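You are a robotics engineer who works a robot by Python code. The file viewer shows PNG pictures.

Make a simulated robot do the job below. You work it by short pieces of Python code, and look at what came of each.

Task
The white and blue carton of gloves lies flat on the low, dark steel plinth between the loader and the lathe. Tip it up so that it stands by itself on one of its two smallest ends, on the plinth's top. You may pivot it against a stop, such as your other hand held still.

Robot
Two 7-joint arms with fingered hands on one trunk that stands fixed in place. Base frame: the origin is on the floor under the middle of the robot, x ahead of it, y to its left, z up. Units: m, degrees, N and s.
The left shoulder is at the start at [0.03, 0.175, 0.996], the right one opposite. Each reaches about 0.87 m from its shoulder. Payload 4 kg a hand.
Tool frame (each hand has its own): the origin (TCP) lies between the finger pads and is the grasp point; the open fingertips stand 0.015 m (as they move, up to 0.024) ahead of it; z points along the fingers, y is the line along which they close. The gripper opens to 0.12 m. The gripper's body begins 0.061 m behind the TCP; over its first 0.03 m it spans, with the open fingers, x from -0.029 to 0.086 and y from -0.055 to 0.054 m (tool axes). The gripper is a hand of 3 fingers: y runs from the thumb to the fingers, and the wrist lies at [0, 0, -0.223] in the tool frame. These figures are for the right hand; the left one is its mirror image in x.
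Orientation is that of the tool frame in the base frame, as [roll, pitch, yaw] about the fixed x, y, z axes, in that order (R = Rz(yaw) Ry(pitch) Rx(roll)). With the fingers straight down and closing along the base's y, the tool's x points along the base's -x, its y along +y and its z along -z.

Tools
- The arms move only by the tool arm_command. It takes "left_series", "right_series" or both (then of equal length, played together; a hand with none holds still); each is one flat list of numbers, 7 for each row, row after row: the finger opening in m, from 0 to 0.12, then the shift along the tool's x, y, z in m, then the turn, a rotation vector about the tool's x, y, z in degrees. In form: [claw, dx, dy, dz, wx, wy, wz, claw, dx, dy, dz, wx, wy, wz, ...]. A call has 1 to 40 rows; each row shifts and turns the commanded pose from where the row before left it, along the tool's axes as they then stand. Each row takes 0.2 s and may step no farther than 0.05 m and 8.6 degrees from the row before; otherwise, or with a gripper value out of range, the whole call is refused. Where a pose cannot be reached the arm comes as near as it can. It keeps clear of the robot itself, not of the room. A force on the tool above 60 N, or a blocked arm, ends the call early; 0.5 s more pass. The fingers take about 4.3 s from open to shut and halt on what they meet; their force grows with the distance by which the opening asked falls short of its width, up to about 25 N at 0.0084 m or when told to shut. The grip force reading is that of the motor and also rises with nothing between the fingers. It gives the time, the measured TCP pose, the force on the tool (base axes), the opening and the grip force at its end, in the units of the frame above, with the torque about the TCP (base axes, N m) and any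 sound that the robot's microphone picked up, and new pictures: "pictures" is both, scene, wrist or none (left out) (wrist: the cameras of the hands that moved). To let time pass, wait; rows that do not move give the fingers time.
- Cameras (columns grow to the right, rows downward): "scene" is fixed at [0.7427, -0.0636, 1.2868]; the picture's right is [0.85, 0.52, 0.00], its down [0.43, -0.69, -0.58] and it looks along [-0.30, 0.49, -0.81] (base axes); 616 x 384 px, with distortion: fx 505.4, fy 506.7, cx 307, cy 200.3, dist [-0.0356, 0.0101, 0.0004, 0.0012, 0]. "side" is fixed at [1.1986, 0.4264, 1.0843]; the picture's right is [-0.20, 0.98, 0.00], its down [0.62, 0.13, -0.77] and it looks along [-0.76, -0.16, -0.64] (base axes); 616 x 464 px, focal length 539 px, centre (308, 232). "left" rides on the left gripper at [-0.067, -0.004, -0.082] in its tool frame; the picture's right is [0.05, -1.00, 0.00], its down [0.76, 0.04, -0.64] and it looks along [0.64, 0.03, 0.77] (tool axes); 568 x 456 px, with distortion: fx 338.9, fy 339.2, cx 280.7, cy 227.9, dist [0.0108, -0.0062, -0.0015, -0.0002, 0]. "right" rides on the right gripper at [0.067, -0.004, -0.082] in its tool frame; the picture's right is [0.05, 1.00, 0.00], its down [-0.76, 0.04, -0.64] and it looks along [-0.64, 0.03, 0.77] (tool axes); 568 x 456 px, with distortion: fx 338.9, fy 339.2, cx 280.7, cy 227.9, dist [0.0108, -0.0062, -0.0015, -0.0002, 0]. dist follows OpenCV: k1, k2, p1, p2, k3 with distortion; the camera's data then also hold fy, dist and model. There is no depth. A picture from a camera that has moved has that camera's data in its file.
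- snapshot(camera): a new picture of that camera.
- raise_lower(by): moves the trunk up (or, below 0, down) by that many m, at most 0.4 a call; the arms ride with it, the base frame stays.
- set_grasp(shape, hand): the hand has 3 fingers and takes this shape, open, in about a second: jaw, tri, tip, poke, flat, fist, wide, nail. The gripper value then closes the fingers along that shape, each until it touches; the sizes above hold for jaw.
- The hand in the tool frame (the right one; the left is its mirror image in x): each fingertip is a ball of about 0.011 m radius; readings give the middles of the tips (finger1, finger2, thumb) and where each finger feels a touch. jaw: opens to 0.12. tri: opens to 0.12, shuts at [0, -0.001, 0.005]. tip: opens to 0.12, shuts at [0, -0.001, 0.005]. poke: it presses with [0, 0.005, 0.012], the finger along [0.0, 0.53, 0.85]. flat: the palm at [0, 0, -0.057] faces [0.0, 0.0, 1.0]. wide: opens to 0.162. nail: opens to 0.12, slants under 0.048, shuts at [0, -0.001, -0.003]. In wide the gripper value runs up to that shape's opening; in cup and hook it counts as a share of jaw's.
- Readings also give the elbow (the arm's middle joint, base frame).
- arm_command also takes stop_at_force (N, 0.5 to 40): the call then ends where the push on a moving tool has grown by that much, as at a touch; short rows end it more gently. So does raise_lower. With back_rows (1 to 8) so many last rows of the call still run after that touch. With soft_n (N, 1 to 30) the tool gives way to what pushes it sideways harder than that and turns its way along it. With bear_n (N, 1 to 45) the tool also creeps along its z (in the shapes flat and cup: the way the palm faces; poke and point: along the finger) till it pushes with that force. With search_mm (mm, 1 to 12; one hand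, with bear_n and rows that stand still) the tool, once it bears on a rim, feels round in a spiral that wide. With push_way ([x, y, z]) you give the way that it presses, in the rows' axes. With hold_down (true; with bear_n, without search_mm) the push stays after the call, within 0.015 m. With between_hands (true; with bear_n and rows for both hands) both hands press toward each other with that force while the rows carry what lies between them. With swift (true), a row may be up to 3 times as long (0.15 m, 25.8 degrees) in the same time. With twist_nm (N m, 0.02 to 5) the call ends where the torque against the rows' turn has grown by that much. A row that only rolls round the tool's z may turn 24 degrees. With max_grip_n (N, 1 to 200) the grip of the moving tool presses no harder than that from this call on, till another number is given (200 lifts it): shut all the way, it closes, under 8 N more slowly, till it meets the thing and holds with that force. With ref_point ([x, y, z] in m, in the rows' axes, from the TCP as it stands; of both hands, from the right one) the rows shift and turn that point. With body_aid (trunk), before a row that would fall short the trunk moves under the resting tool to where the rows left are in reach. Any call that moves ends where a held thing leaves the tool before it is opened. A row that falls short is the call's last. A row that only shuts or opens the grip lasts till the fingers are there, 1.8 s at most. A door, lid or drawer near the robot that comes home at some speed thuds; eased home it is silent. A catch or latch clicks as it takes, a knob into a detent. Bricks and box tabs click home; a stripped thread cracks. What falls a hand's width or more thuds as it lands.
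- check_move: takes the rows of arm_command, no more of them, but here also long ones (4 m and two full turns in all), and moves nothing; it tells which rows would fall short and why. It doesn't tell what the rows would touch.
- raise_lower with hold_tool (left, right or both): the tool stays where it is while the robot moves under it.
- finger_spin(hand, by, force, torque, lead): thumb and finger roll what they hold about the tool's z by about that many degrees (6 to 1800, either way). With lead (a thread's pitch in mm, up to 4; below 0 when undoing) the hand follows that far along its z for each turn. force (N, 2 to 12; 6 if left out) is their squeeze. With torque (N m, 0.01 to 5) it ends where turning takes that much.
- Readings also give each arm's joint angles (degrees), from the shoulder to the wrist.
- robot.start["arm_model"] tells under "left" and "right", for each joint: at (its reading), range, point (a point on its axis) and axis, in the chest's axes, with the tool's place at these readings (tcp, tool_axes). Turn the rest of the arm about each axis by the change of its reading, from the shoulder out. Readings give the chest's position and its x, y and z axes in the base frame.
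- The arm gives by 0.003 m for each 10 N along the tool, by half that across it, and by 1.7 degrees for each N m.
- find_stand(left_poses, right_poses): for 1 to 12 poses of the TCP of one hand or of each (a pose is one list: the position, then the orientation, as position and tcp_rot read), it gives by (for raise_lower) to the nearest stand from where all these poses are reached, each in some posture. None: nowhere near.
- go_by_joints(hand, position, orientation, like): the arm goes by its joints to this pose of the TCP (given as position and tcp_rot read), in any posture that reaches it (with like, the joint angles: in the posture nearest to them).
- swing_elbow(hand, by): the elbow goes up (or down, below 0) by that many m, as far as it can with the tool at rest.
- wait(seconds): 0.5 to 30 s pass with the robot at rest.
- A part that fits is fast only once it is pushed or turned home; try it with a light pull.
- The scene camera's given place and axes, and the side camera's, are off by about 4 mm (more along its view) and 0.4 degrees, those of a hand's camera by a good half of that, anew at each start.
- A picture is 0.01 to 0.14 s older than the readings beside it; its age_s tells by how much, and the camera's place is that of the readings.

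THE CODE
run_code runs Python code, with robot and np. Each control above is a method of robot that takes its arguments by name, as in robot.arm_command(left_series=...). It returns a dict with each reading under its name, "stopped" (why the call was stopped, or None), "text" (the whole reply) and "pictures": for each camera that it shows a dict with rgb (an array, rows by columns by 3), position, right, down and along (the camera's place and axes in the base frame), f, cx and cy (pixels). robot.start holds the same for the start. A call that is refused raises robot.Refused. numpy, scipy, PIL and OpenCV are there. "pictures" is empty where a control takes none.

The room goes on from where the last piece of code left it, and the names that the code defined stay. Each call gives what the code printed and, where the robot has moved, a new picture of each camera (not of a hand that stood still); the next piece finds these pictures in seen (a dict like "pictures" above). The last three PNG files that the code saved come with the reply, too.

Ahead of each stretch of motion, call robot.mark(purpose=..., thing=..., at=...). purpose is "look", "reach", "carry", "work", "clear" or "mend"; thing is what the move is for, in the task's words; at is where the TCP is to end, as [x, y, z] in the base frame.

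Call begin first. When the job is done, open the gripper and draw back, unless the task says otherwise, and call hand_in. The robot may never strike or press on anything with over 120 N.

Request:
begin()

```text
The code runs in /workdir/runs/start0.
time: 0.0
left_position: [0.3268, 0.4457, 0.7329]
left_tcp_rot: [180.0, 0.0, 180.0]
left_contact_force: [0.0, 0.4, -0.3]
left_moment: [0.01, 0.02, 0.01]
left_opening: 0.1197
left_gripper_force: 0.1
left_shape: jaw
left_fingertips: [[-0.015, 0.0713, 0.0049], [0.0149, 0.0706, 0.0046], [0.0002, -0.0716, 0.0032]]
left_joint angles: [19.8, 30.3, -27.3, 115.5, -3.4, 23.3, 50.7]
left_elbow: [0.2084, 0.3443, 1.2207]
right_position: [0.4769, 0.0014, 0.7201]
right_tcp_rot: [180.0, 0.0, -180.0]
right_contact_force: [-0.3, 0.8, 0.7]
right_moment: [-0.03, 0.0, 0.01]
right_opening: 0.1202
right_gripper_force: 0.1
right_shape: jaw
right_fingertips: [[0.015, 0.0709, 0.0052], [-0.0145, 0.0703, 0.005], [-0.0001, -0.071, 0.0026]]
right_joint angles: [-31.8, 59.6, -18.5, 95.6, -5.0, 33.7, -64.6]
right_elbow: [0.2955, -0.0803, 1.1802]
trunk travel left (down, up): [-0.057, 0.483]
chest position: [-0.0008, -0.0001, 0.9963]
chest axes: [[1.0, 0.0, -0.0004], [0.0, 1.0, -0.0001], [0.0004, 0.0001, 1.0]]
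at 0 s; pictures: scene, right, left, side
```

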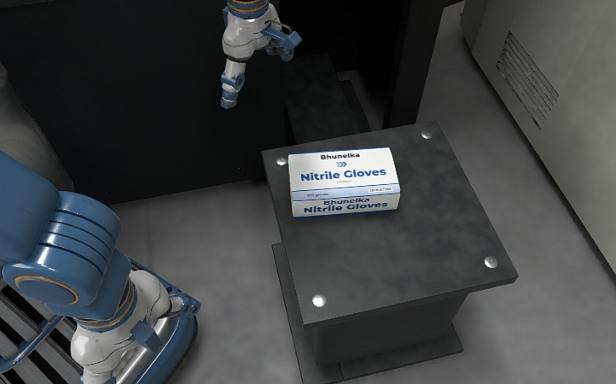

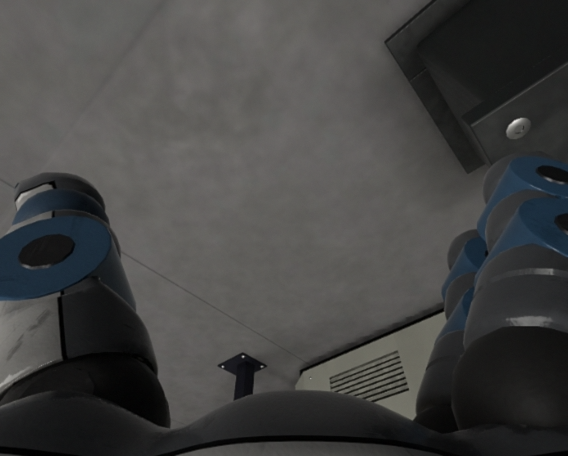

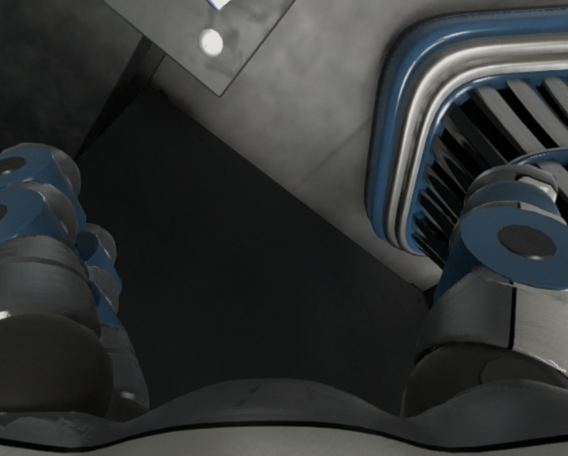

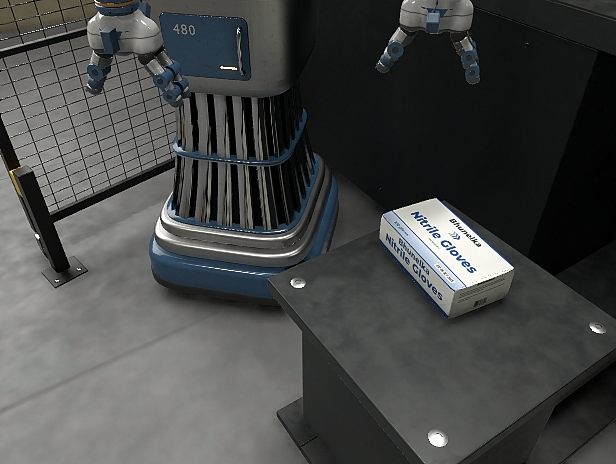

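```python
import numpy as np, cv2, json
from PIL import Image
S=robot.start
print(S.keys())
P=S['pictures']
for k,v in P.items():
    print(k,{a:(b if a!='rgb' else b.shape) for a,b in v.items()})
print(S['arm_model'])
def crop(pic,x0,y0,x1,y1,s,name):
    im=Image.fromarray(np.asarray(pic['rgb']).astype(np.uint8)).crop((x0,y0,x1,y1)).resize(((x1-x0)*s,(y1-y0)*s),Image.BICUBIC)
    im.save(name)
crop(P['scene'],270,130,420,230,8,'a.png')
crop(P['side'],365,185,530,330,7,'b.png')
```

```text
dict_keys(['stopped', 'text', 'time', 'left_position', 'left_tcp_rot', 'left_contact_force', 'left_moment', 'left_opening', 'left_gripper_force', 'left_shape', 'left_fingertips', 'left_joint angles', 'left_elbow', 'right_position', 'right_tcp_rot', 'right_contact_force', 'right_moment', 'right_opening', 'right_gripper_force', 'right_shape', 'right_fingertips', 'right_joint angles', 'right_elbow', 'trunk travel left (down, up)', 'chest position', 'chest axes', 'pictures', 'arm_model'])
scene {'position': array([ 0.7427, -0.0636,  1.2868]), 'right': array([0.8525, 0.5228, 0.    ]), 'down': array([ 0.4259, -0.6945, -0.5799]), 'along': array([-0.3031,  0.4943, -0.8147]), 'f': 505.4, 'cx': 307.0, 'cy': 200.3, 'fy': 506.7, 'dist': array([-0.0356,  0.0101,  0.0004,  0.0012,  0.    ]), 'model': 'radial', 'age_s': 0.113, 'rgb': (384, 616, 3)}
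right {'position': array([ 0.4114, -0.002 ,  0.8023]), 'right': array([-5.480e-02,  9.985e-01,  2.000e-04]), 'down': array([0.7638, 0.0418, 0.6441]), 'along': array([ 0.6432,  0.0355, -0.7649]), 'f': 338.9, 'cx': 280.7, 'cy': 227.9, 'fy': 339.2, 'dist': array([ 0.0108, -0.0062, -0.0015, -0.0002,  0.    ]), 'model': 'radial', 'age_s': 0.105, 'rgb': (456, 568, 3)}
left {'position': array([0.3946, 0.4433, 0.8127]), 'right': array([-5.300e-02, -9.986e-01,  1.000e-04]), 'down': array([-0.7635,  0.0406,  0.6446]), 'along': array([-0.6437,  0.0341, -0.7645]), 'f': 338.9, 'cx': 280.7, 'cy': 227.9, 'fy': 339.2, 'dist': array([ 0.0108, -0.0062, -0.0015, -0.0002,  0.    ]), 'model': 'radial', 'age_s': 0.122, 'rgb': (456, 568, 3)}
side {'position': array([1.1986, 0.4264, 1.0843]), 'right': array([-0.2049,  0.9788,  0.    ]), 'down': array([ 0.6229,  0.1304, -0.7714]), 'along': array([-0.755 , -0.158 , -0.6364]), 'f': 539.4, 'cx': 308.0, 'cy': 232.0, 'age_s': 0.097, 'rgb': (464, 616, 3)}
{'left': {'at': [19.83, 30.29, -27.31, 115.51, -3.36, 23.34, 50.68], 'range': [[-129.0, 129.0], [-84.0, 118.0], [-147.0, 147.0], [2.0, 147.0], [-164.0, 164.0], [-115.0, 115.0], [-172.0, 172.0]], 'point': [[0.0297, 0.1201, -0.1501], [0.0296, 0.1749, 0.0002], [0.077, 0.2205, 0.0754], [0.2078, 0.3448, 0.227], [0.2622, 0.392, 0.1511], [0.3263, 0.4445, -0.0407], [0.3263, 0.4445, -0.1107]], 'axis': [[-0.0004, 0.3428, 0.9394], [-0.3391, 0.8837, -0.3227], [-0.4741, -0.4567, -0.7527], [-0.6741, 0.7383, -0.0234], [-0.307, -0.2511, 0.918], [-0.6336, 0.7737, -0.0002], [-0.0005, -0.0002, 1.0]], 'slides': [False, False, False, False, False, False, False], 'tcp': [0.3264, 0.4445, -0.2633], 'tool_axes': [[-1.0, 0.0001, -0.0005], [0.0001, 1.0, 0.0002], [0.0005, 0.0002, -1.0]]}, 'right': {'at': [-31.77, 59.56, -18.55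, 95.56, -4.97, 33.74, -64.61], 'range': [[-129.0, 129.0], [-84.0, 118.0], [-147.0, 147.0], [2.0, 147.0], [-164.0, 164.0], [-115.0, 115.0], [-172.0, 172.0]], 'point': [[0.0297, -0.1202, -0.1501], [0.0296, -0.1751, 0.0002], [0.1028, -0.1498, 0.0633], [0.2942, -0.0815, 0.1826], [0.3719, -0.0481, 0.1209], [0.4768, 0.0016, -0.0528], [0.4769, 0.0016, -0.1228]], 'axis': [[0.0004, 0.343, -0.9394], [-0.5266, 0.7986, 0.2914], [0.7328, 0.2526, 0.6319], [-0.3621, 0.9309, 0.0478], [0.5024, 0.2381, -0.8312], [-0.4287, 0.9034, -0.0004], [0.0007, -0.0001, -1.0]], 'slides': [False, False, False, False, False, False, False], 'tcp': [0.477, 0.0016, -0.2754], 'tool_axes': [[-1.0, 0.0001, -0.0007], [0.0001, 1.0, -0.0001], [0.0007, -0.0001, -1.0]]}}
at 0 s; pictures: a.png, b.png
```

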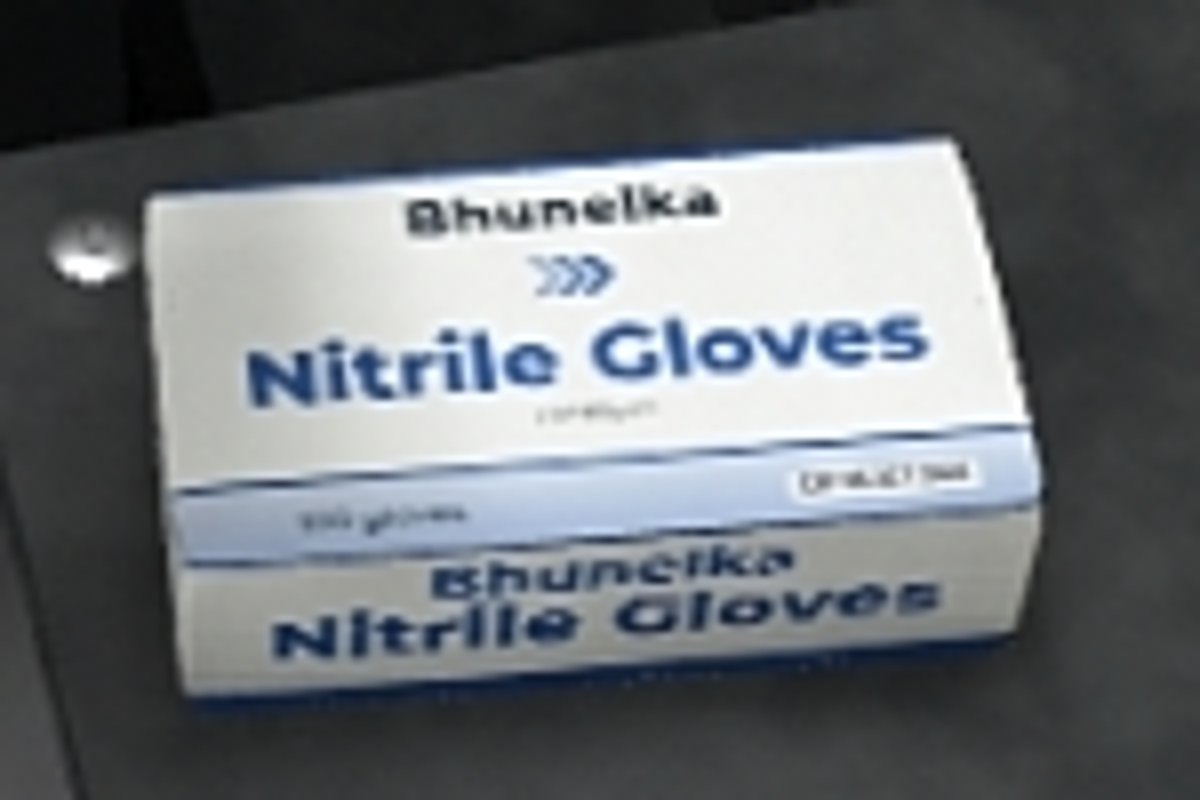

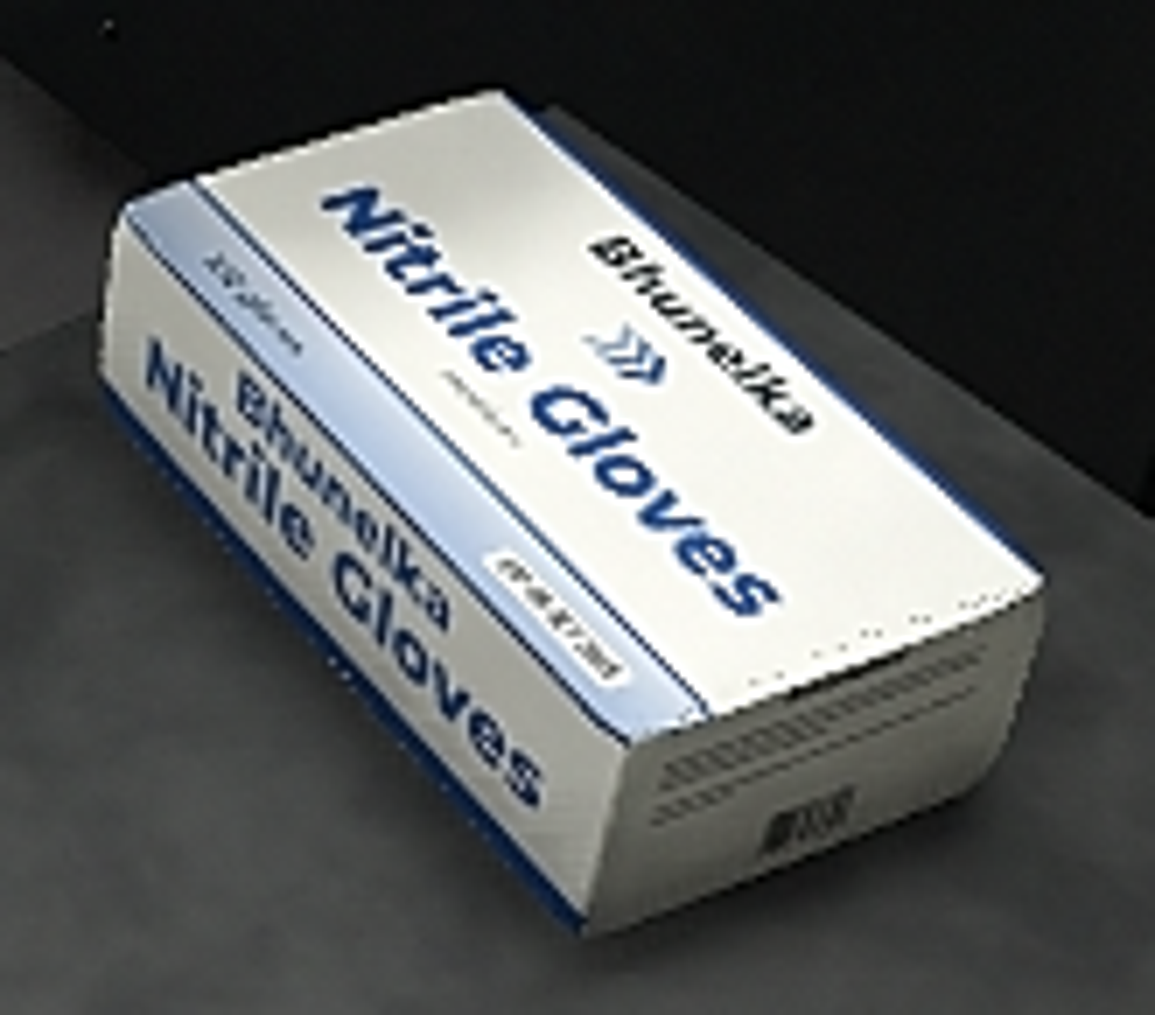

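```python
def ray(pic,u,v):
    K=np.array([[pic['f'],0,pic['cx']],[0,pic.get('fy',pic['f']),pic['cy']],[0,0,1]])
    d=np.array(pic.get('dist',np.zeros(5)),float)
    p=cv2.undistortPoints(np.array([[[u,v]]],float),K,d)[0,0]
    r=p[0]*pic['right']+p[1]*pic['down']+pic['along']
    return np.array(pic['position'],float),r/np.linalg.norm(r)
def proj(pic,X):
    X=np.atleast_2d(X)-pic['position']
    c=np.stack([X@pic['right'],X@pic['down'],X@pic['along']],1)
    K=np.array([[pic['f'],0,pic['cx']],[0,pic.get('fy',pic['f']),pic['cy']],[0,0,1]])
    d=np.array(pic.get('dist',np.zeros(5)),float)
    return cv2.projectPoints(c.astype(float),np.zeros(3),np.zeros(3),K,d)[0][:,0]
def tri(obs):
    A=np.zeros((3,3));b=np.zeros(3)
    rs=[ray(*o) for o in obs]
    for o,r in rs:
        M=np.eye(3)-np.outer(r,r);A+=M;b+=M@o
    X=np.linalg.solve(A,b)
    return X,[round(float(np.linalg.norm(np.cross(X-o,r))),4) for o,r in rs]
def onz(pic,u,v,z):
    o,r=ray(pic,u,v);return o+r*(z-o[2])/r[2]
sc=lambda X,Y:(P['scene'],270+X/8-.5,130+Y/8-.5)
sd=lambda X,Y:(P['side'],365+X/7-.5,185+Y/7-.5)
pts={'tBL':((143,186),(510,85)),'tBR':((948,128),(1052,572)),'tFL':((183,566),(122,212)),'tFR':((1045,503),(630,745)),'bFL':((190,718),(100,398)),'bFR':((1013,655),(583,938))}
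C={}
for k,(a,b) in pts.items():
    C[k],e=tri([sc(*a),sd(*b)]);print(k,C[k].round(4),e)
for a,b in [('tBL','tBR'),('tFL','tFR'),('tBL','tFL'),('tBR','tFR'),('tFL','bFL'),('tFR','bFR')]:
    d=C[b]-C[a];print(a,b,np.linalg.norm(d).round(4),np.degrees(np.arctan2(d[1],d[0])).round(1))
for a,b in [((319,300),(297,283)),((490,262),(437,438)),((426,134),(597,327))]:
    print(tri([(P['scene'],*a),(P['side'],*b)]))
print(tri([(P['scene'],281,161),(P['left'],211,42)]))
print(tri([(P['scene'],319,300),(P['right'],518,128)]))
def gam(pic,s,name,g=0.55):
    a=(np.asarray(pic['rgb'])/255.)**g*255
    im=Image.fromarray(a.astype(np.uint8));im.resize((im.width*s,im.height*s),Image.BICUBIC).save(name)
gam(P['scene'],2,'a.png');gam(P['side'],2,'b.png');gam(P['left'],2,'c.png')
```

```text
tBL [0.3529 0.495  0.4985] [0.0005, 0.0005]
tBR [0.5207 0.6193 0.4999] [0.0007, 0.0007]
tFL [0.4254 0.4002 0.4963] [0.0012, 0.0012]
tFR [0.5932 0.526  0.4969] [0.0002, 0.0002]
bFL [0.4264 0.3993 0.4338] [0.0003, 0.0003]
bFR [0.5947 0.5253 0.4352] [0.0008, 0.0008]
tBL tBR 0.2088 36.5
tFL tFR 0.2097 36.9
tBL tFL 0.1193 -52.6
tBR tFR 0.1181 -52.2
tFL bFL 0.0625 -46.8
tFR bFR 0.0617 -25.7
(array([0.56080849, 0.27519511, 0.43220871]), [0.0017, 0.0017])
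(array([0.799985  , 0.51553208, 0.42992528]), [0.0009, 0.0009])
(array([0.5602728 , 0.7558173 , 0.43202144]), [0.0005, 0.0005])
(array([0.3197133 , 0.51739296, 0.42927206]), [0.0005, 0.0005])
(array([0.55958525, 0.27678993, 0.43255416]), [0.0002, 0.0002])
at 0 s; pictures: a.png, b.png, c.png
```

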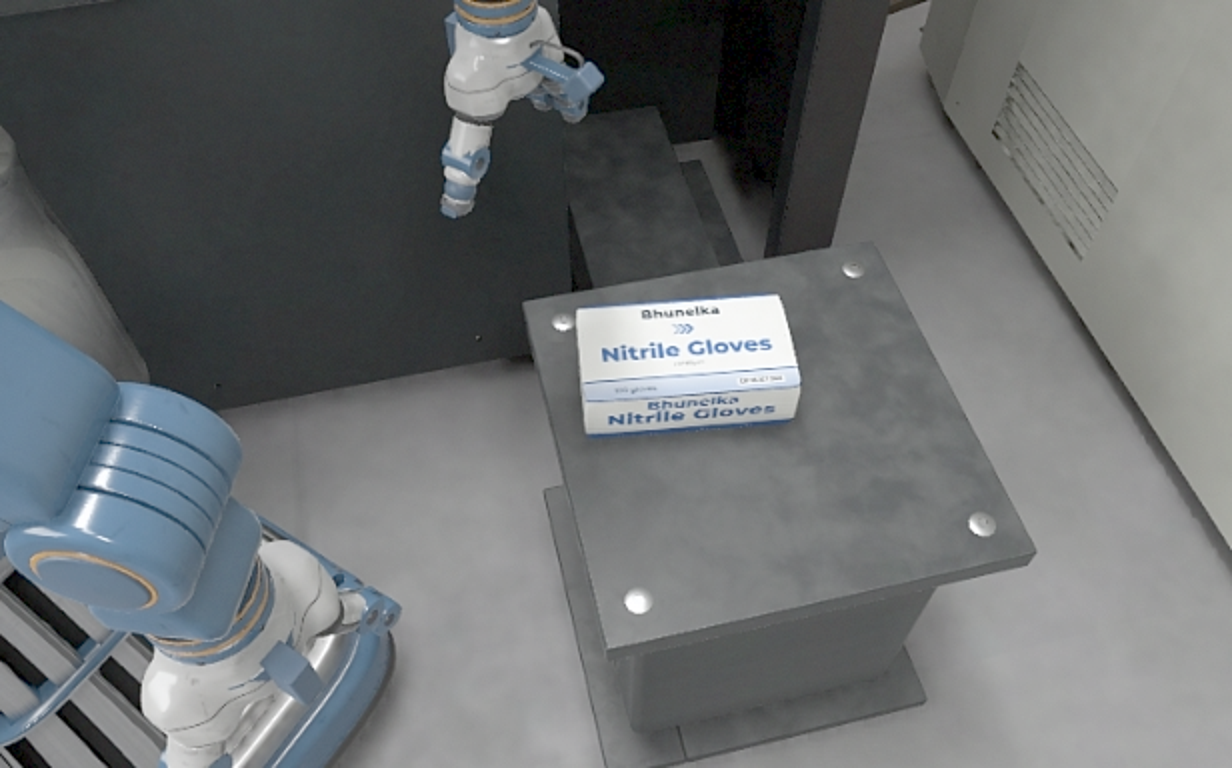

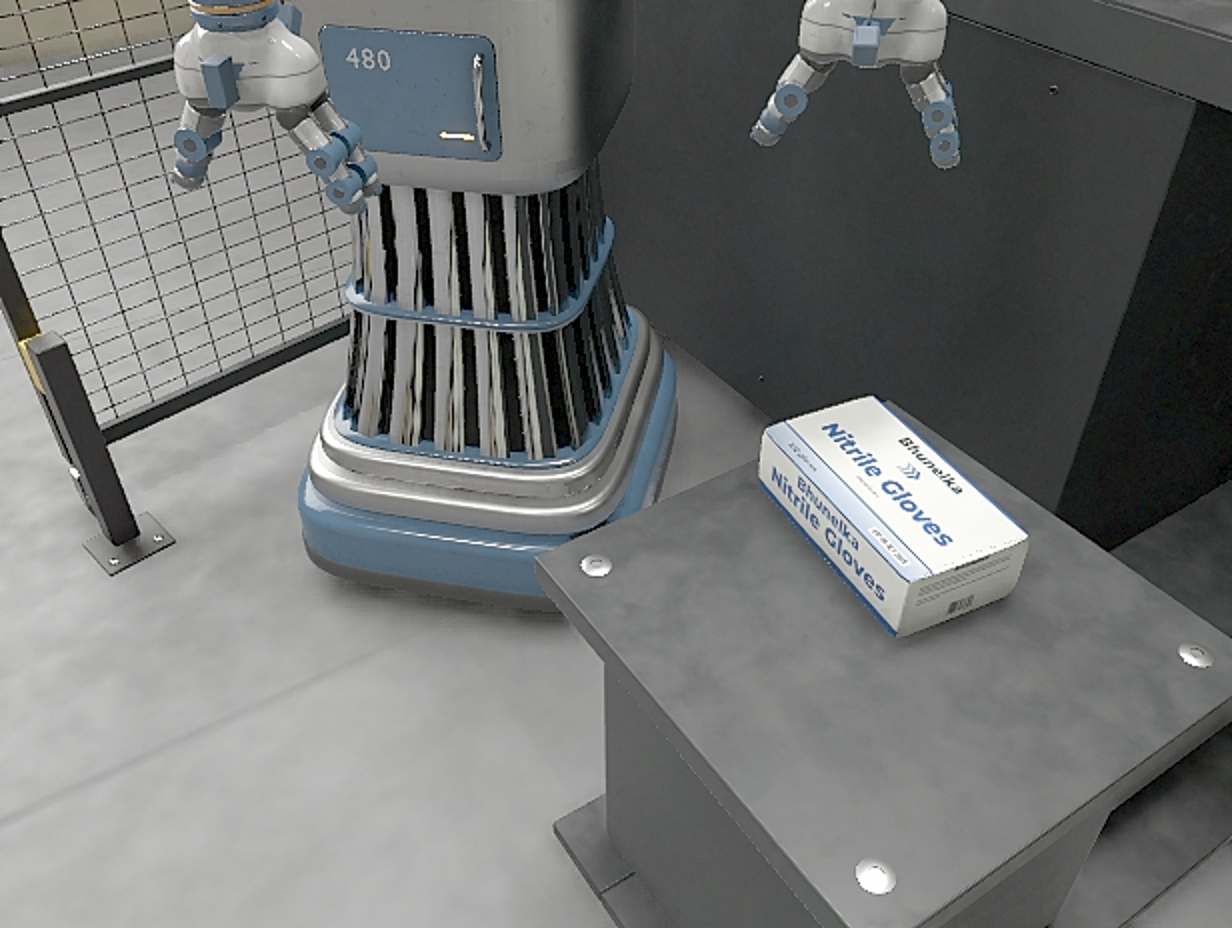

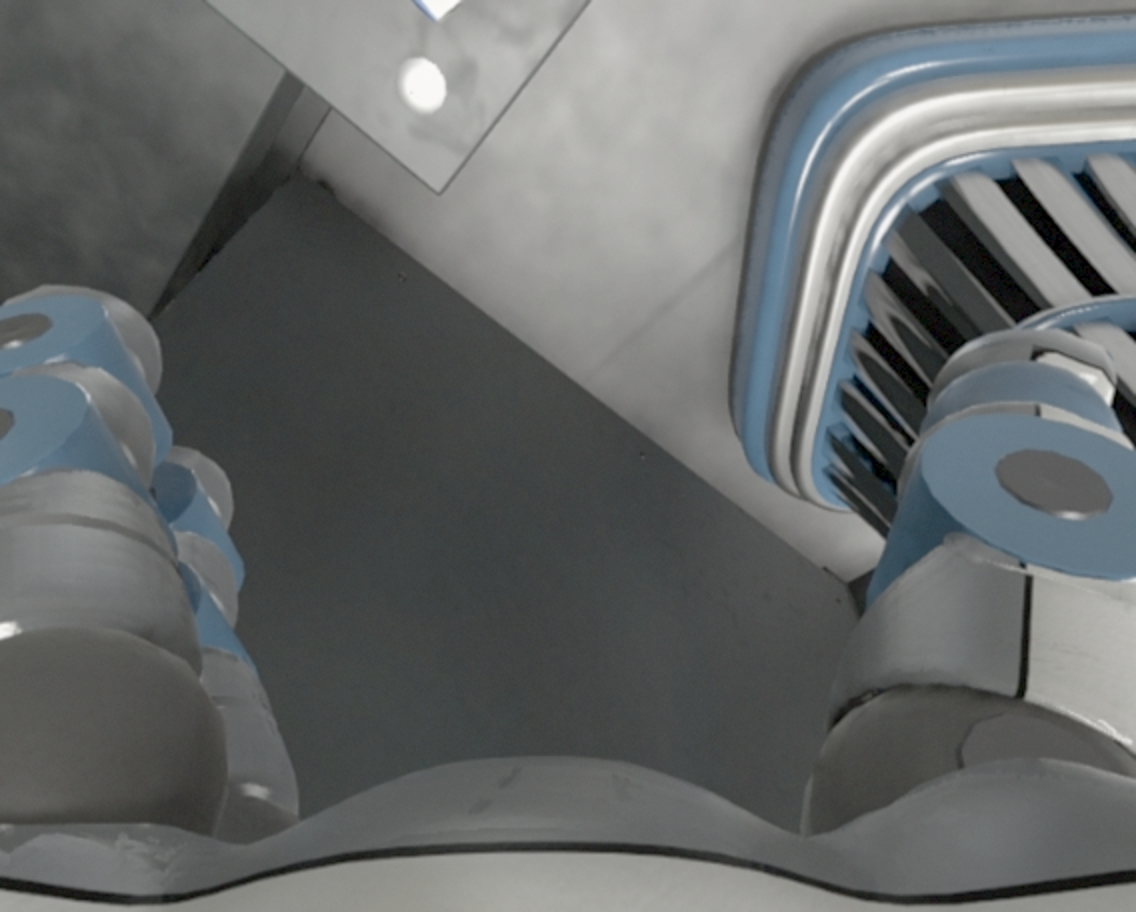

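```python
def avg(cam,n=6):
    ps=[]
    for i in range(n):
        r=robot.snapshot(camera=cam);ps.append(r['pictures'][cam])
    p=dict(ps[-1]);p['rgb']=np.mean([np.asarray(q['rgb'],float) for q in ps],0);return p
A0={c:avg(c,4) for c in ['scene','side']}
def cropg(pic,x0,y0,x1,y1,s,name=None,g=0.7):
    a=(np.clip(np.asarray(pic['rgb'],float),0,255)/255.)**g*255
    im=Image.fromarray(a.astype(np.uint8)).crop((x0,y0,x1,y1)).resize(((x1-x0)*s,(y1-y0)*s),Image.BICUBIC)
    if name: im.save(name)
    return im
cropg(A0['side'],360,0,500,100,9,'a.png')
cropg(A0['side'],70,0,210,115,9,'b.png')
cropg(A0['scene'],200,0,320,120,8,'c.png')
print('cabinet foot',onz(P['left'],150,88,0),onz(P['left'],425,290,0),onz(P['scene'],110,204,0),onz(P['scene'],255,179,0))
print('plinth corners',[onz(P['scene'],u/2,v/2,0.43).round(3) for u,v in [(523,301),(872,241),(1036,551),(608,650)]],onz(P['left'],220,96,0.43),onz(P['side'],268,279,0.43))
print('base',onz(P['left'],366,200,0.1),onz(P['left'],385,240,0.1))
```

```text
cabinet foot [0.1496661  0.75993183 0.        ] [-0.61887419 -0.03841986  0.        ] [-0.25433639  0.38280409  0.        ] [0.0770652  0.70115406 0.        ]
plinth corners [array([0.266, 0.519, 0.43 ]), array([0.562, 0.811, 0.43 ]), array([0.855, 0.516, 0.43 ]), array([0.561, 0.223, 0.43 ])] [0.26689897 0.51750379 0.43      ] [0.56111782 0.22254277 0.43      ]
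base [-0.12364464  0.25115096  0.1       ] [-0.26611887  0.18224638  0.1       ]
at 0 s; pictures: a.png, b.png, c.png
```

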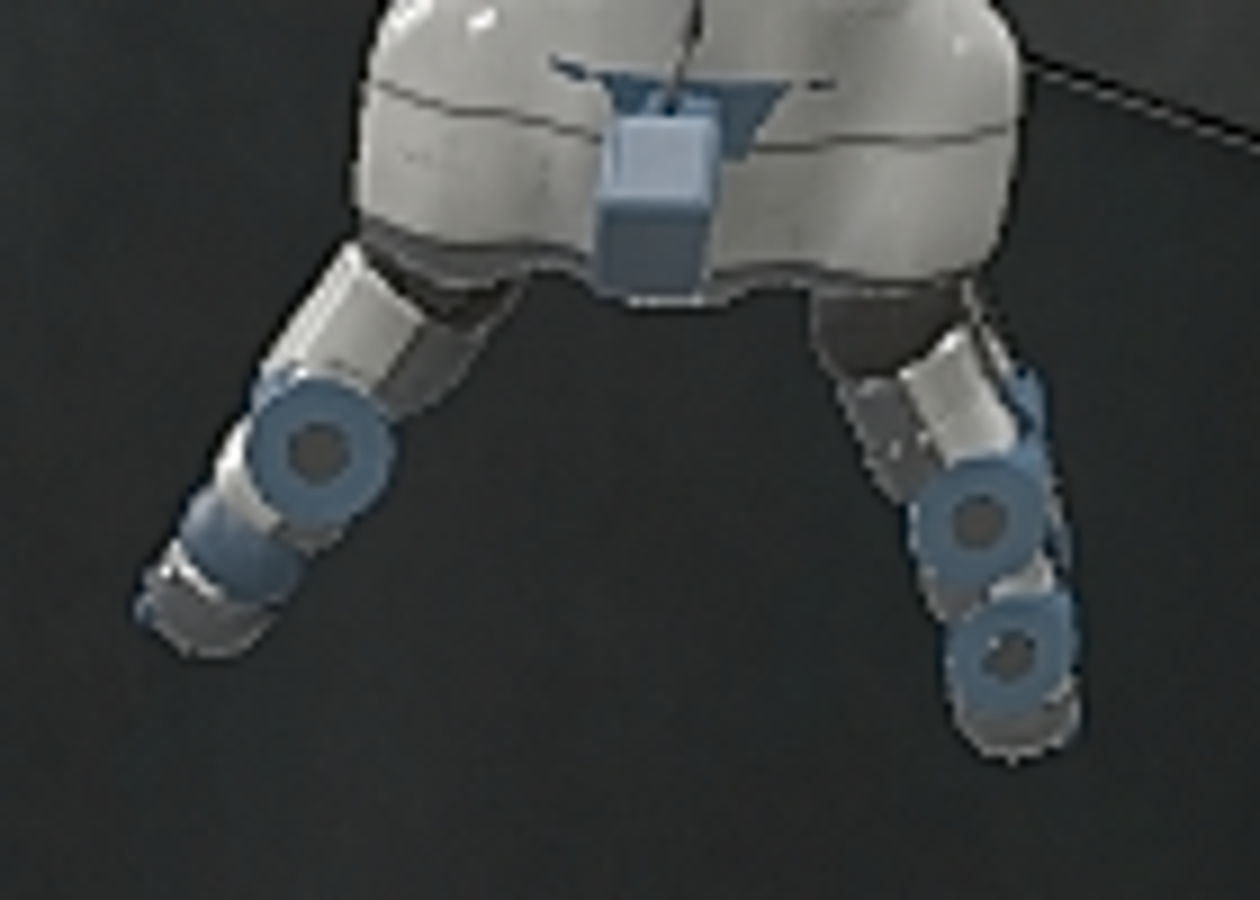

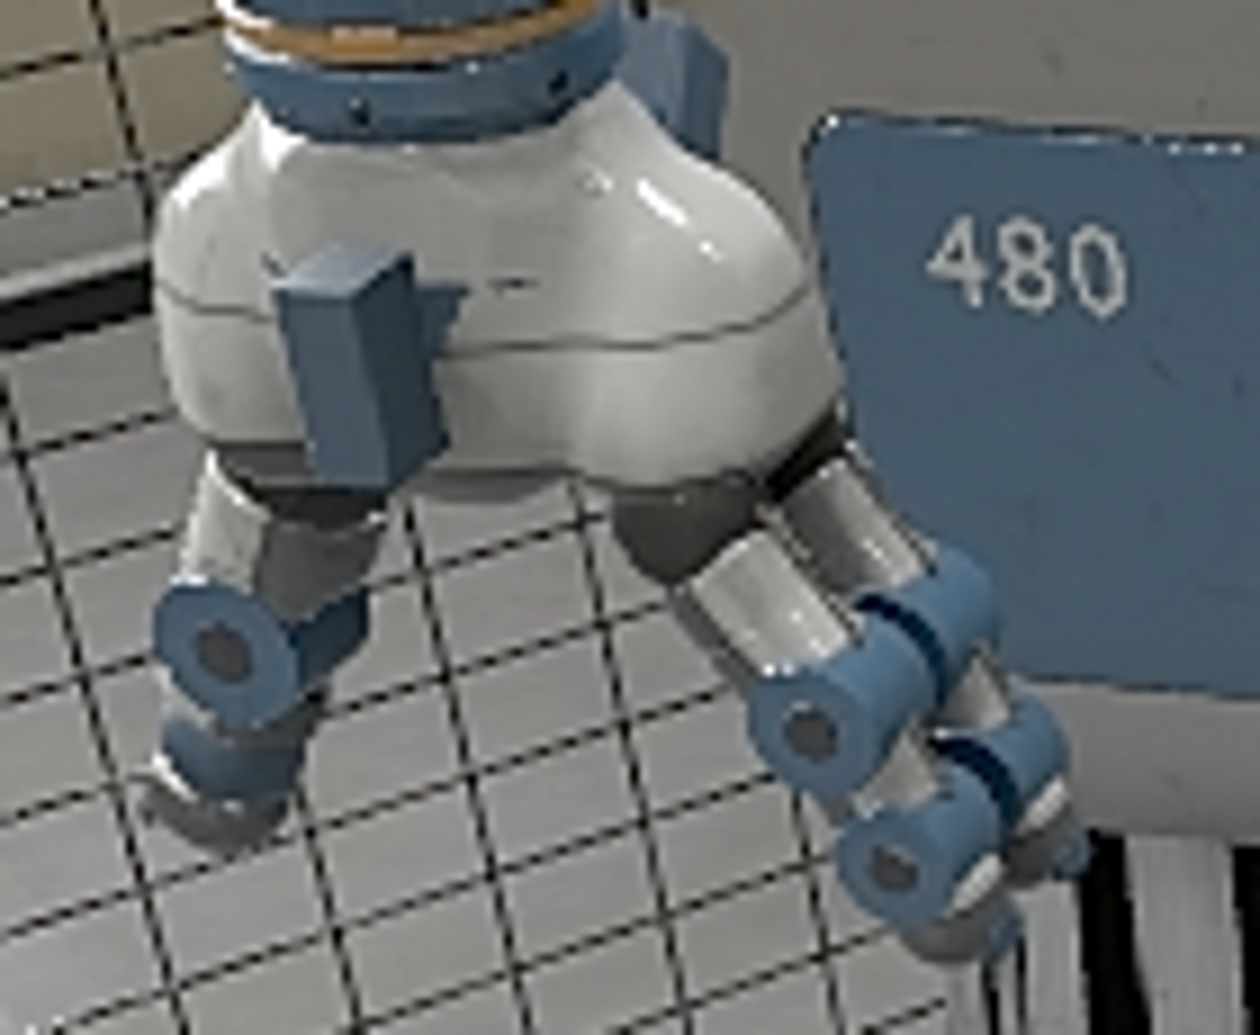

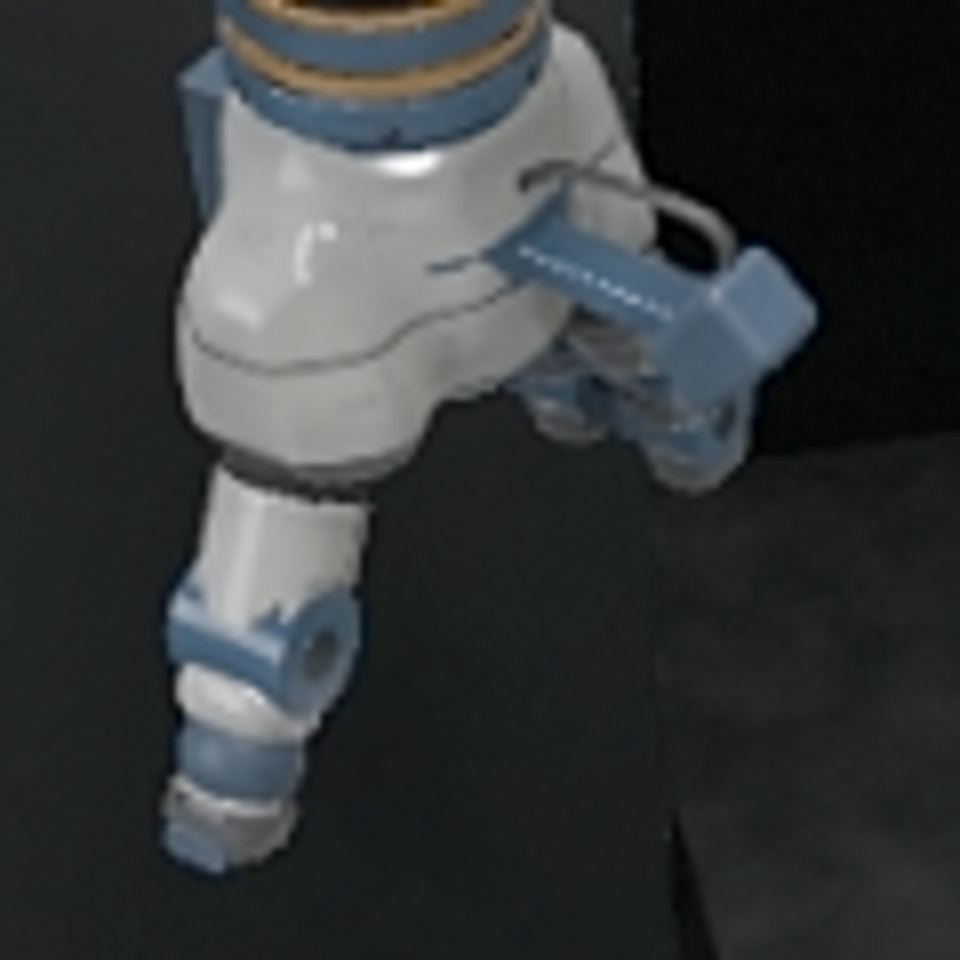

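```python
from scipy.spatial.transform import Rotation as Rot, Slerp
from scipy.optimize import least_squares
def Rrpy(r): return Rot.from_euler('xyz',r,degrees=True).as_matrix()
def pose(r,h='left'): return np.array(r[h+'_position'],float),Rrpy(r[h+'_tcp_rot'])
p0,R0=pose(S)
# finger joints in tool frame
def tool_hit(pic,u,v,p,R,x):
    o,r=ray(pic,u,v);o=R.T@(o-p);r=R.T@r;return o+r*(x-o[0])/r[0]
for n,(X,Y,x) in dict(thj=(318,450,-.014),tht=(207,600,0),f1j1=(978,520,-.028),f1j2=(1010,657,-.027),f1t=(1015,700,-.015)).items():
    print(n,tool_hit(P['side'],360+X/9-.5,Y/9-.5,p0,R0,x).round(4))
def corners(q):
    cx,cy,yaw,L,W,zt,zb=q
    u=np.array([np.cos(yaw),np.sin(yaw),0]);v=np.array([-u[1],u[0],0]);D={}
    for a,z in (('t',zt),('b',zb)):
        for b,sv in (('F',-1),('B',1)):
            for c,su in (('L',-1),('R',1)):
                D[a+b+c]=np.array([cx,cy,z])+u*su*L/2+v*sv*W/2
    return D
obs=[(k,)+sc(*a) for k,(a,b) in pts.items()]+[(k,)+sd(*b) for k,(a,b) in pts.items()]+[('bBR',)+sd(1000,775),('tBL',P['left'],218,11)]
def res(q):
    D=corners(q);return np.concatenate([proj(pic,D[k])[0]-[u,v] for k,pic,u,v in obs])
f=least_squares(res,[.473,.51,.64,.21,.12,.497,.432]);q=f.x;print(q.round(4),np.degrees(q[2]),f.fun.round(1))
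u=np.array([np.cos(q[2]),np.sin(q[2]),0]);v=np.array([-u[1],u[0],0]);ez=np.array([0,0,1.])
def rows_from(p,R,poses):
    out=[]
    for g,p2,R2 in poses:
        d=R.T@(p2-p);w=Rot.from_matrix(R.T@R2).as_rotvec(degrees=True)
        out+= [float(g),*map(float,d),*map(float,w)];p,R=p2,R2
    return out
Rg=np.stack([-ez,v,u],1)
near=np.array([q[0],q[1],0])-u*q[3]/2
pg=near+ez*0.470+u*0.003
ppre=pg-u*0.045+ez*0.01
sl=Slerp([0,1],Rot.from_matrix([R0,Rg]))
N=18
app=[]
for i in range(1,N+1):
    t=i/N;s=t*t*(3-2*t)
    app.append((0.12,p0+(ppre-p0)*s,sl(s).as_matrix()))
print(p0,ppre,pg,(p0-near)@u,(p0-near)@v)
piv=near+u*q[3]+ez*0.431
tip=[]
for th in np.linspace(0,90,16):
    Q=Rot.from_rotvec(v*np.radians(th)).as_matrix()
    t=min(1,th/60);slide=0.10*t*t*(3-2*t)
    tip.append((0.12,piv-u*slide+Q@(pg-piv),Q@Rg))
    print(th,round((tip[-1][1]-near)@u,3),tip[-1][1].round(3))
print(robot.check_move(left_series=rows_from(p0,R0,app+tip))['text'])
```

```text
thj [-0.014  -0.0576 -0.029 ]
tht [ 0.     -0.0756  0.0057]
f1j1 [-0.028   0.0557 -0.0309]
f1j2 [-0.027   0.0655 -0.0069]
f1t [-0.015   0.069   0.0057]
[0.4739 0.5101 0.6498 0.2089 0.1199 0.4984 0.4344] 37.2285092856436 [ 0.6  0.7  0.3  0.3  0.4  0.8  0.1 -0.1  0.3  0.2 -0.6 -0.5  0.1  0.3
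  1.3  0.6 -0.  -0.9 -0.  -0.7  0.1 -0.1 -0.3  0.1 -0.7 -0.2  0.1  0.3]
[0.3268 0.4457 0.7329] [0.35733426 0.42153441 0.48      ] [0.39316457 0.44875921 0.47      ] -0.051692197593136716 0.03771442727533423
0.0 0.003 [0.393 0.449 0.47 ]
6.0 0.005 [0.395 0.45  0.491]
12.0 0.005 [0.395 0.45  0.512]
18.0 0.004 [0.394 0.449 0.532]
24.0 0.001 [0.392 0.448 0.55 ]
30.0 0.0 [0.391 0.447 0.568]
36.0 0.0 [0.391 0.447 0.584]
42.0 0.004 [0.394 0.449 0.598]
48.0 0.01 [0.399 0.453 0.61 ]
54.0 0.022 [0.408 0.46  0.62 ]
60.0 0.04 [0.422 0.471 0.629]
66.0 0.061 [0.439 0.484 0.635]
72.0 0.082 [0.456 0.497 0.639]
78.0 0.104 [0.474 0.51  0.64 ]
84.0 0.126 [0.491 0.523 0.64 ]
90.0 0.148 [0.509 0.536 0.637]
every row is in reach
left fingertips at the last pose, as now bent (base frame): [[0.477, 0.601, 0.631], [0.453, 0.583, 0.631], [0.552, 0.478, 0.633]]
at 0 s; pictures: scene, side
```

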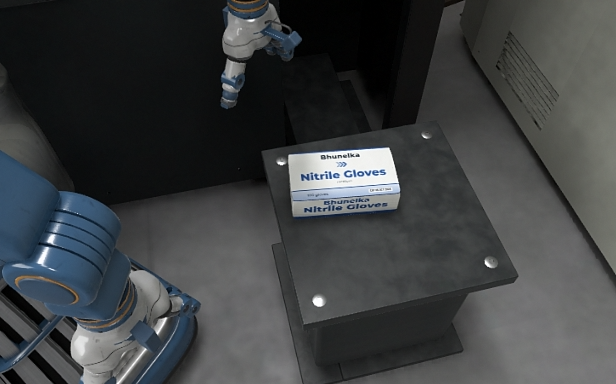

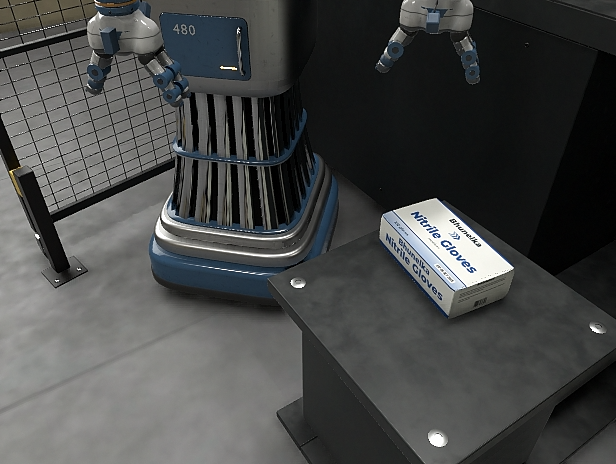

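```python
def show(r):
    for k in ['time','stopped','left_position','left_tcp_rot','left_contact_force','left_moment','left_opening','left_gripper_force','left_fingertips','left_joint angles','left_elbow','chest position']:
        print(k,r.get(k))
N=19
app=[]
for i in range(1,N+1):
    t=i/N;s=t*t*(3-2*t)
    app.append((0.146,p0+(ppre-p0)*s,sl(s).as_matrix()))
robot.mark(purpose='reach',thing='carton of gloves',at=[float(x) for x in pg])
r=robot.set_grasp(shape='wide',hand='left');print(r['left_fingertips'],r['left_opening'])
r=robot.arm_command(left_series=rows_from(p0,R0,app))
print(r['text'])
pc,Rc=app[-1][1],app[-1][2]
print(pc,Rot.from_matrix(Rc.T@pose(r)[1]).as_rotvec(degrees=True))
```

```text
[[-0.0149, 0.0865, -0.0049], [0.0146, 0.0868, -0.0059], [-0.0006, -0.0913, -0.0119]] 0.1614
time: 5.2
left_position: [0.3569, 0.4201, 0.4798]
left_tcp_rot: [128.9, 89.8, 166.1]
left_contact_force: [0.6, 0.8, 0.5]
left_moment: [0.03, -0.01, -0.04]
left_opening: 0.133
left_gripper_force: 0.2
left_shape: wide
left_fingertips: [[-0.0147, 0.0814, -0.0009], [0.015, 0.0804, -0.001], [-0.0009, -0.0842, -0.0054]]
left_joint angles: [68.6, 108.5, 6.6, 76.1, -36.5, -102.0, 65.7]
left_elbow: [0.1457, 0.3917, 0.7678]
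right_position: [0.4772, 0.0014, 0.7198]
right_tcp_rot: [180.0, 0.0, -180.0]
right_contact_force: [0.0, 0.2, -0.6]
right_moment: [-0.01, 0.01, 0.0]
right_opening: 0.1202
right_gripper_force: 0.1
right_shape: jaw
right_fingertips: [[0.015, 0.0709, 0.0052], [-0.0145, 0.0703, 0.005], [-0.0001, -0.071, 0.0026]]
right_joint angles: [-31.7, 59.6, -18.5, 95.4, -5.0, 33.8, -64.6]
right_elbow: [0.2956, -0.0793, 1.1753]
left joints allow a turn about the tool's z of: [280.0, -120.0]
trunk travel left (down, up): [-0.057, 0.483]
chest position: [-0.0009, -0.0001, 0.9963]
chest axes: [[1.0, -0.0001, -0.0003], [0.0001, 1.0, -0.0001], [0.0003, 0.0001, 1.0]]
[0.35733426 0.42153441 0.48      ] [0.02850926 0.12555389 0.15567987]
at 5 s; pictures: scene, left, side
```

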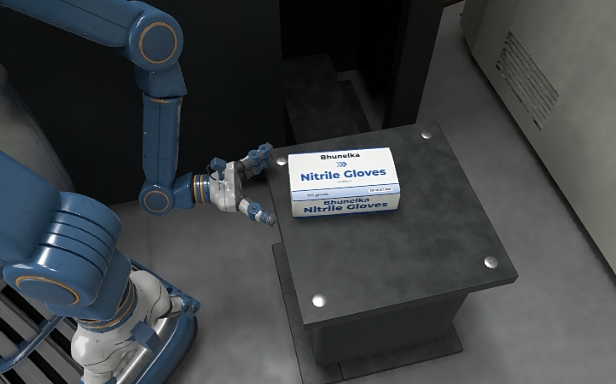

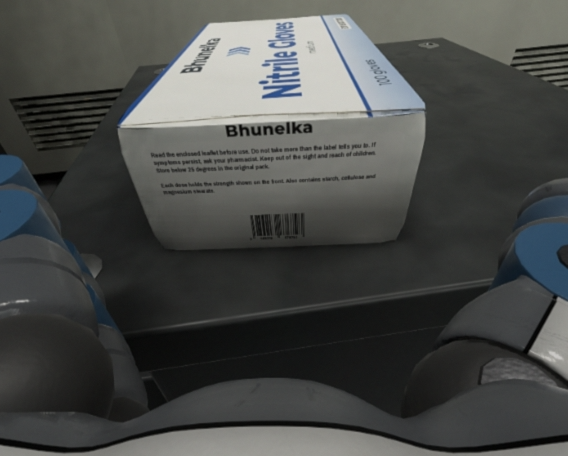

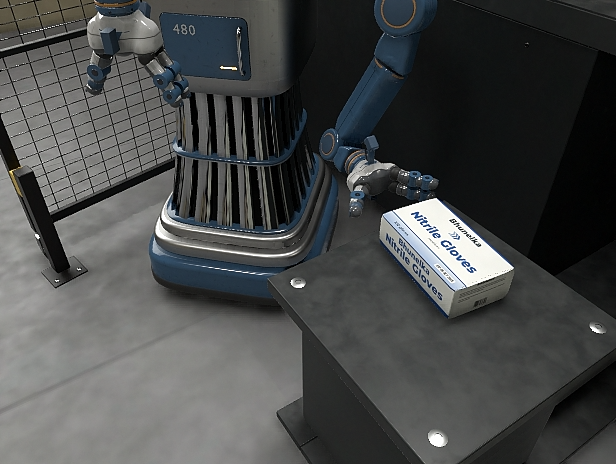

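```python
P1=dict(seen)
D=corners(q)
im=cropg(P1['left'],80,0,460,280,3)
a=np.array(im)
for k,X in D.items():
    uv=proj(P1['left'],X)[0];print(k,uv.round(1))
    cv2.circle(a,(int((uv[0]+.5-80)*3),int((uv[1]+.5)*3)),4,(255,0,0),-1)
Image.fromarray(a).save('a.png')
pm,Rm=pose(r)
def over(pic,box,s,name,pts):
    a=np.array(cropg(pic,*box,s))
    for X in pts:
        uv=proj(pic,X)[0]
        cv2.circle(a,(int((uv[0]+.5-box[0])*s),int((uv[1]+.5-box[1])*s)),3,(255,0,0),-1)
    Image.fromarray(a).save(name)
tips=[pm+Rm@np.array(t) for t in r['left_fingertips']]
over(P1['scene'],(200,130,420,240),6,'b.png',tips+list(D.values()))
over(P1['side'],(330,130,530,330),5,'c.png',tips+list(D.values()))
```

```text
tFL [441.7 102.1]
tFR [351.1  10.6]
tBL [119.5 120.2]
tBR [208.5  20.1]
bFL [408.7 233.9]
bFR [345.8  89.8]
bBL [166.2 244.2]
bBR [221.4  97. ]
at 5 s; pictures: a.png, b.png, c.png
```

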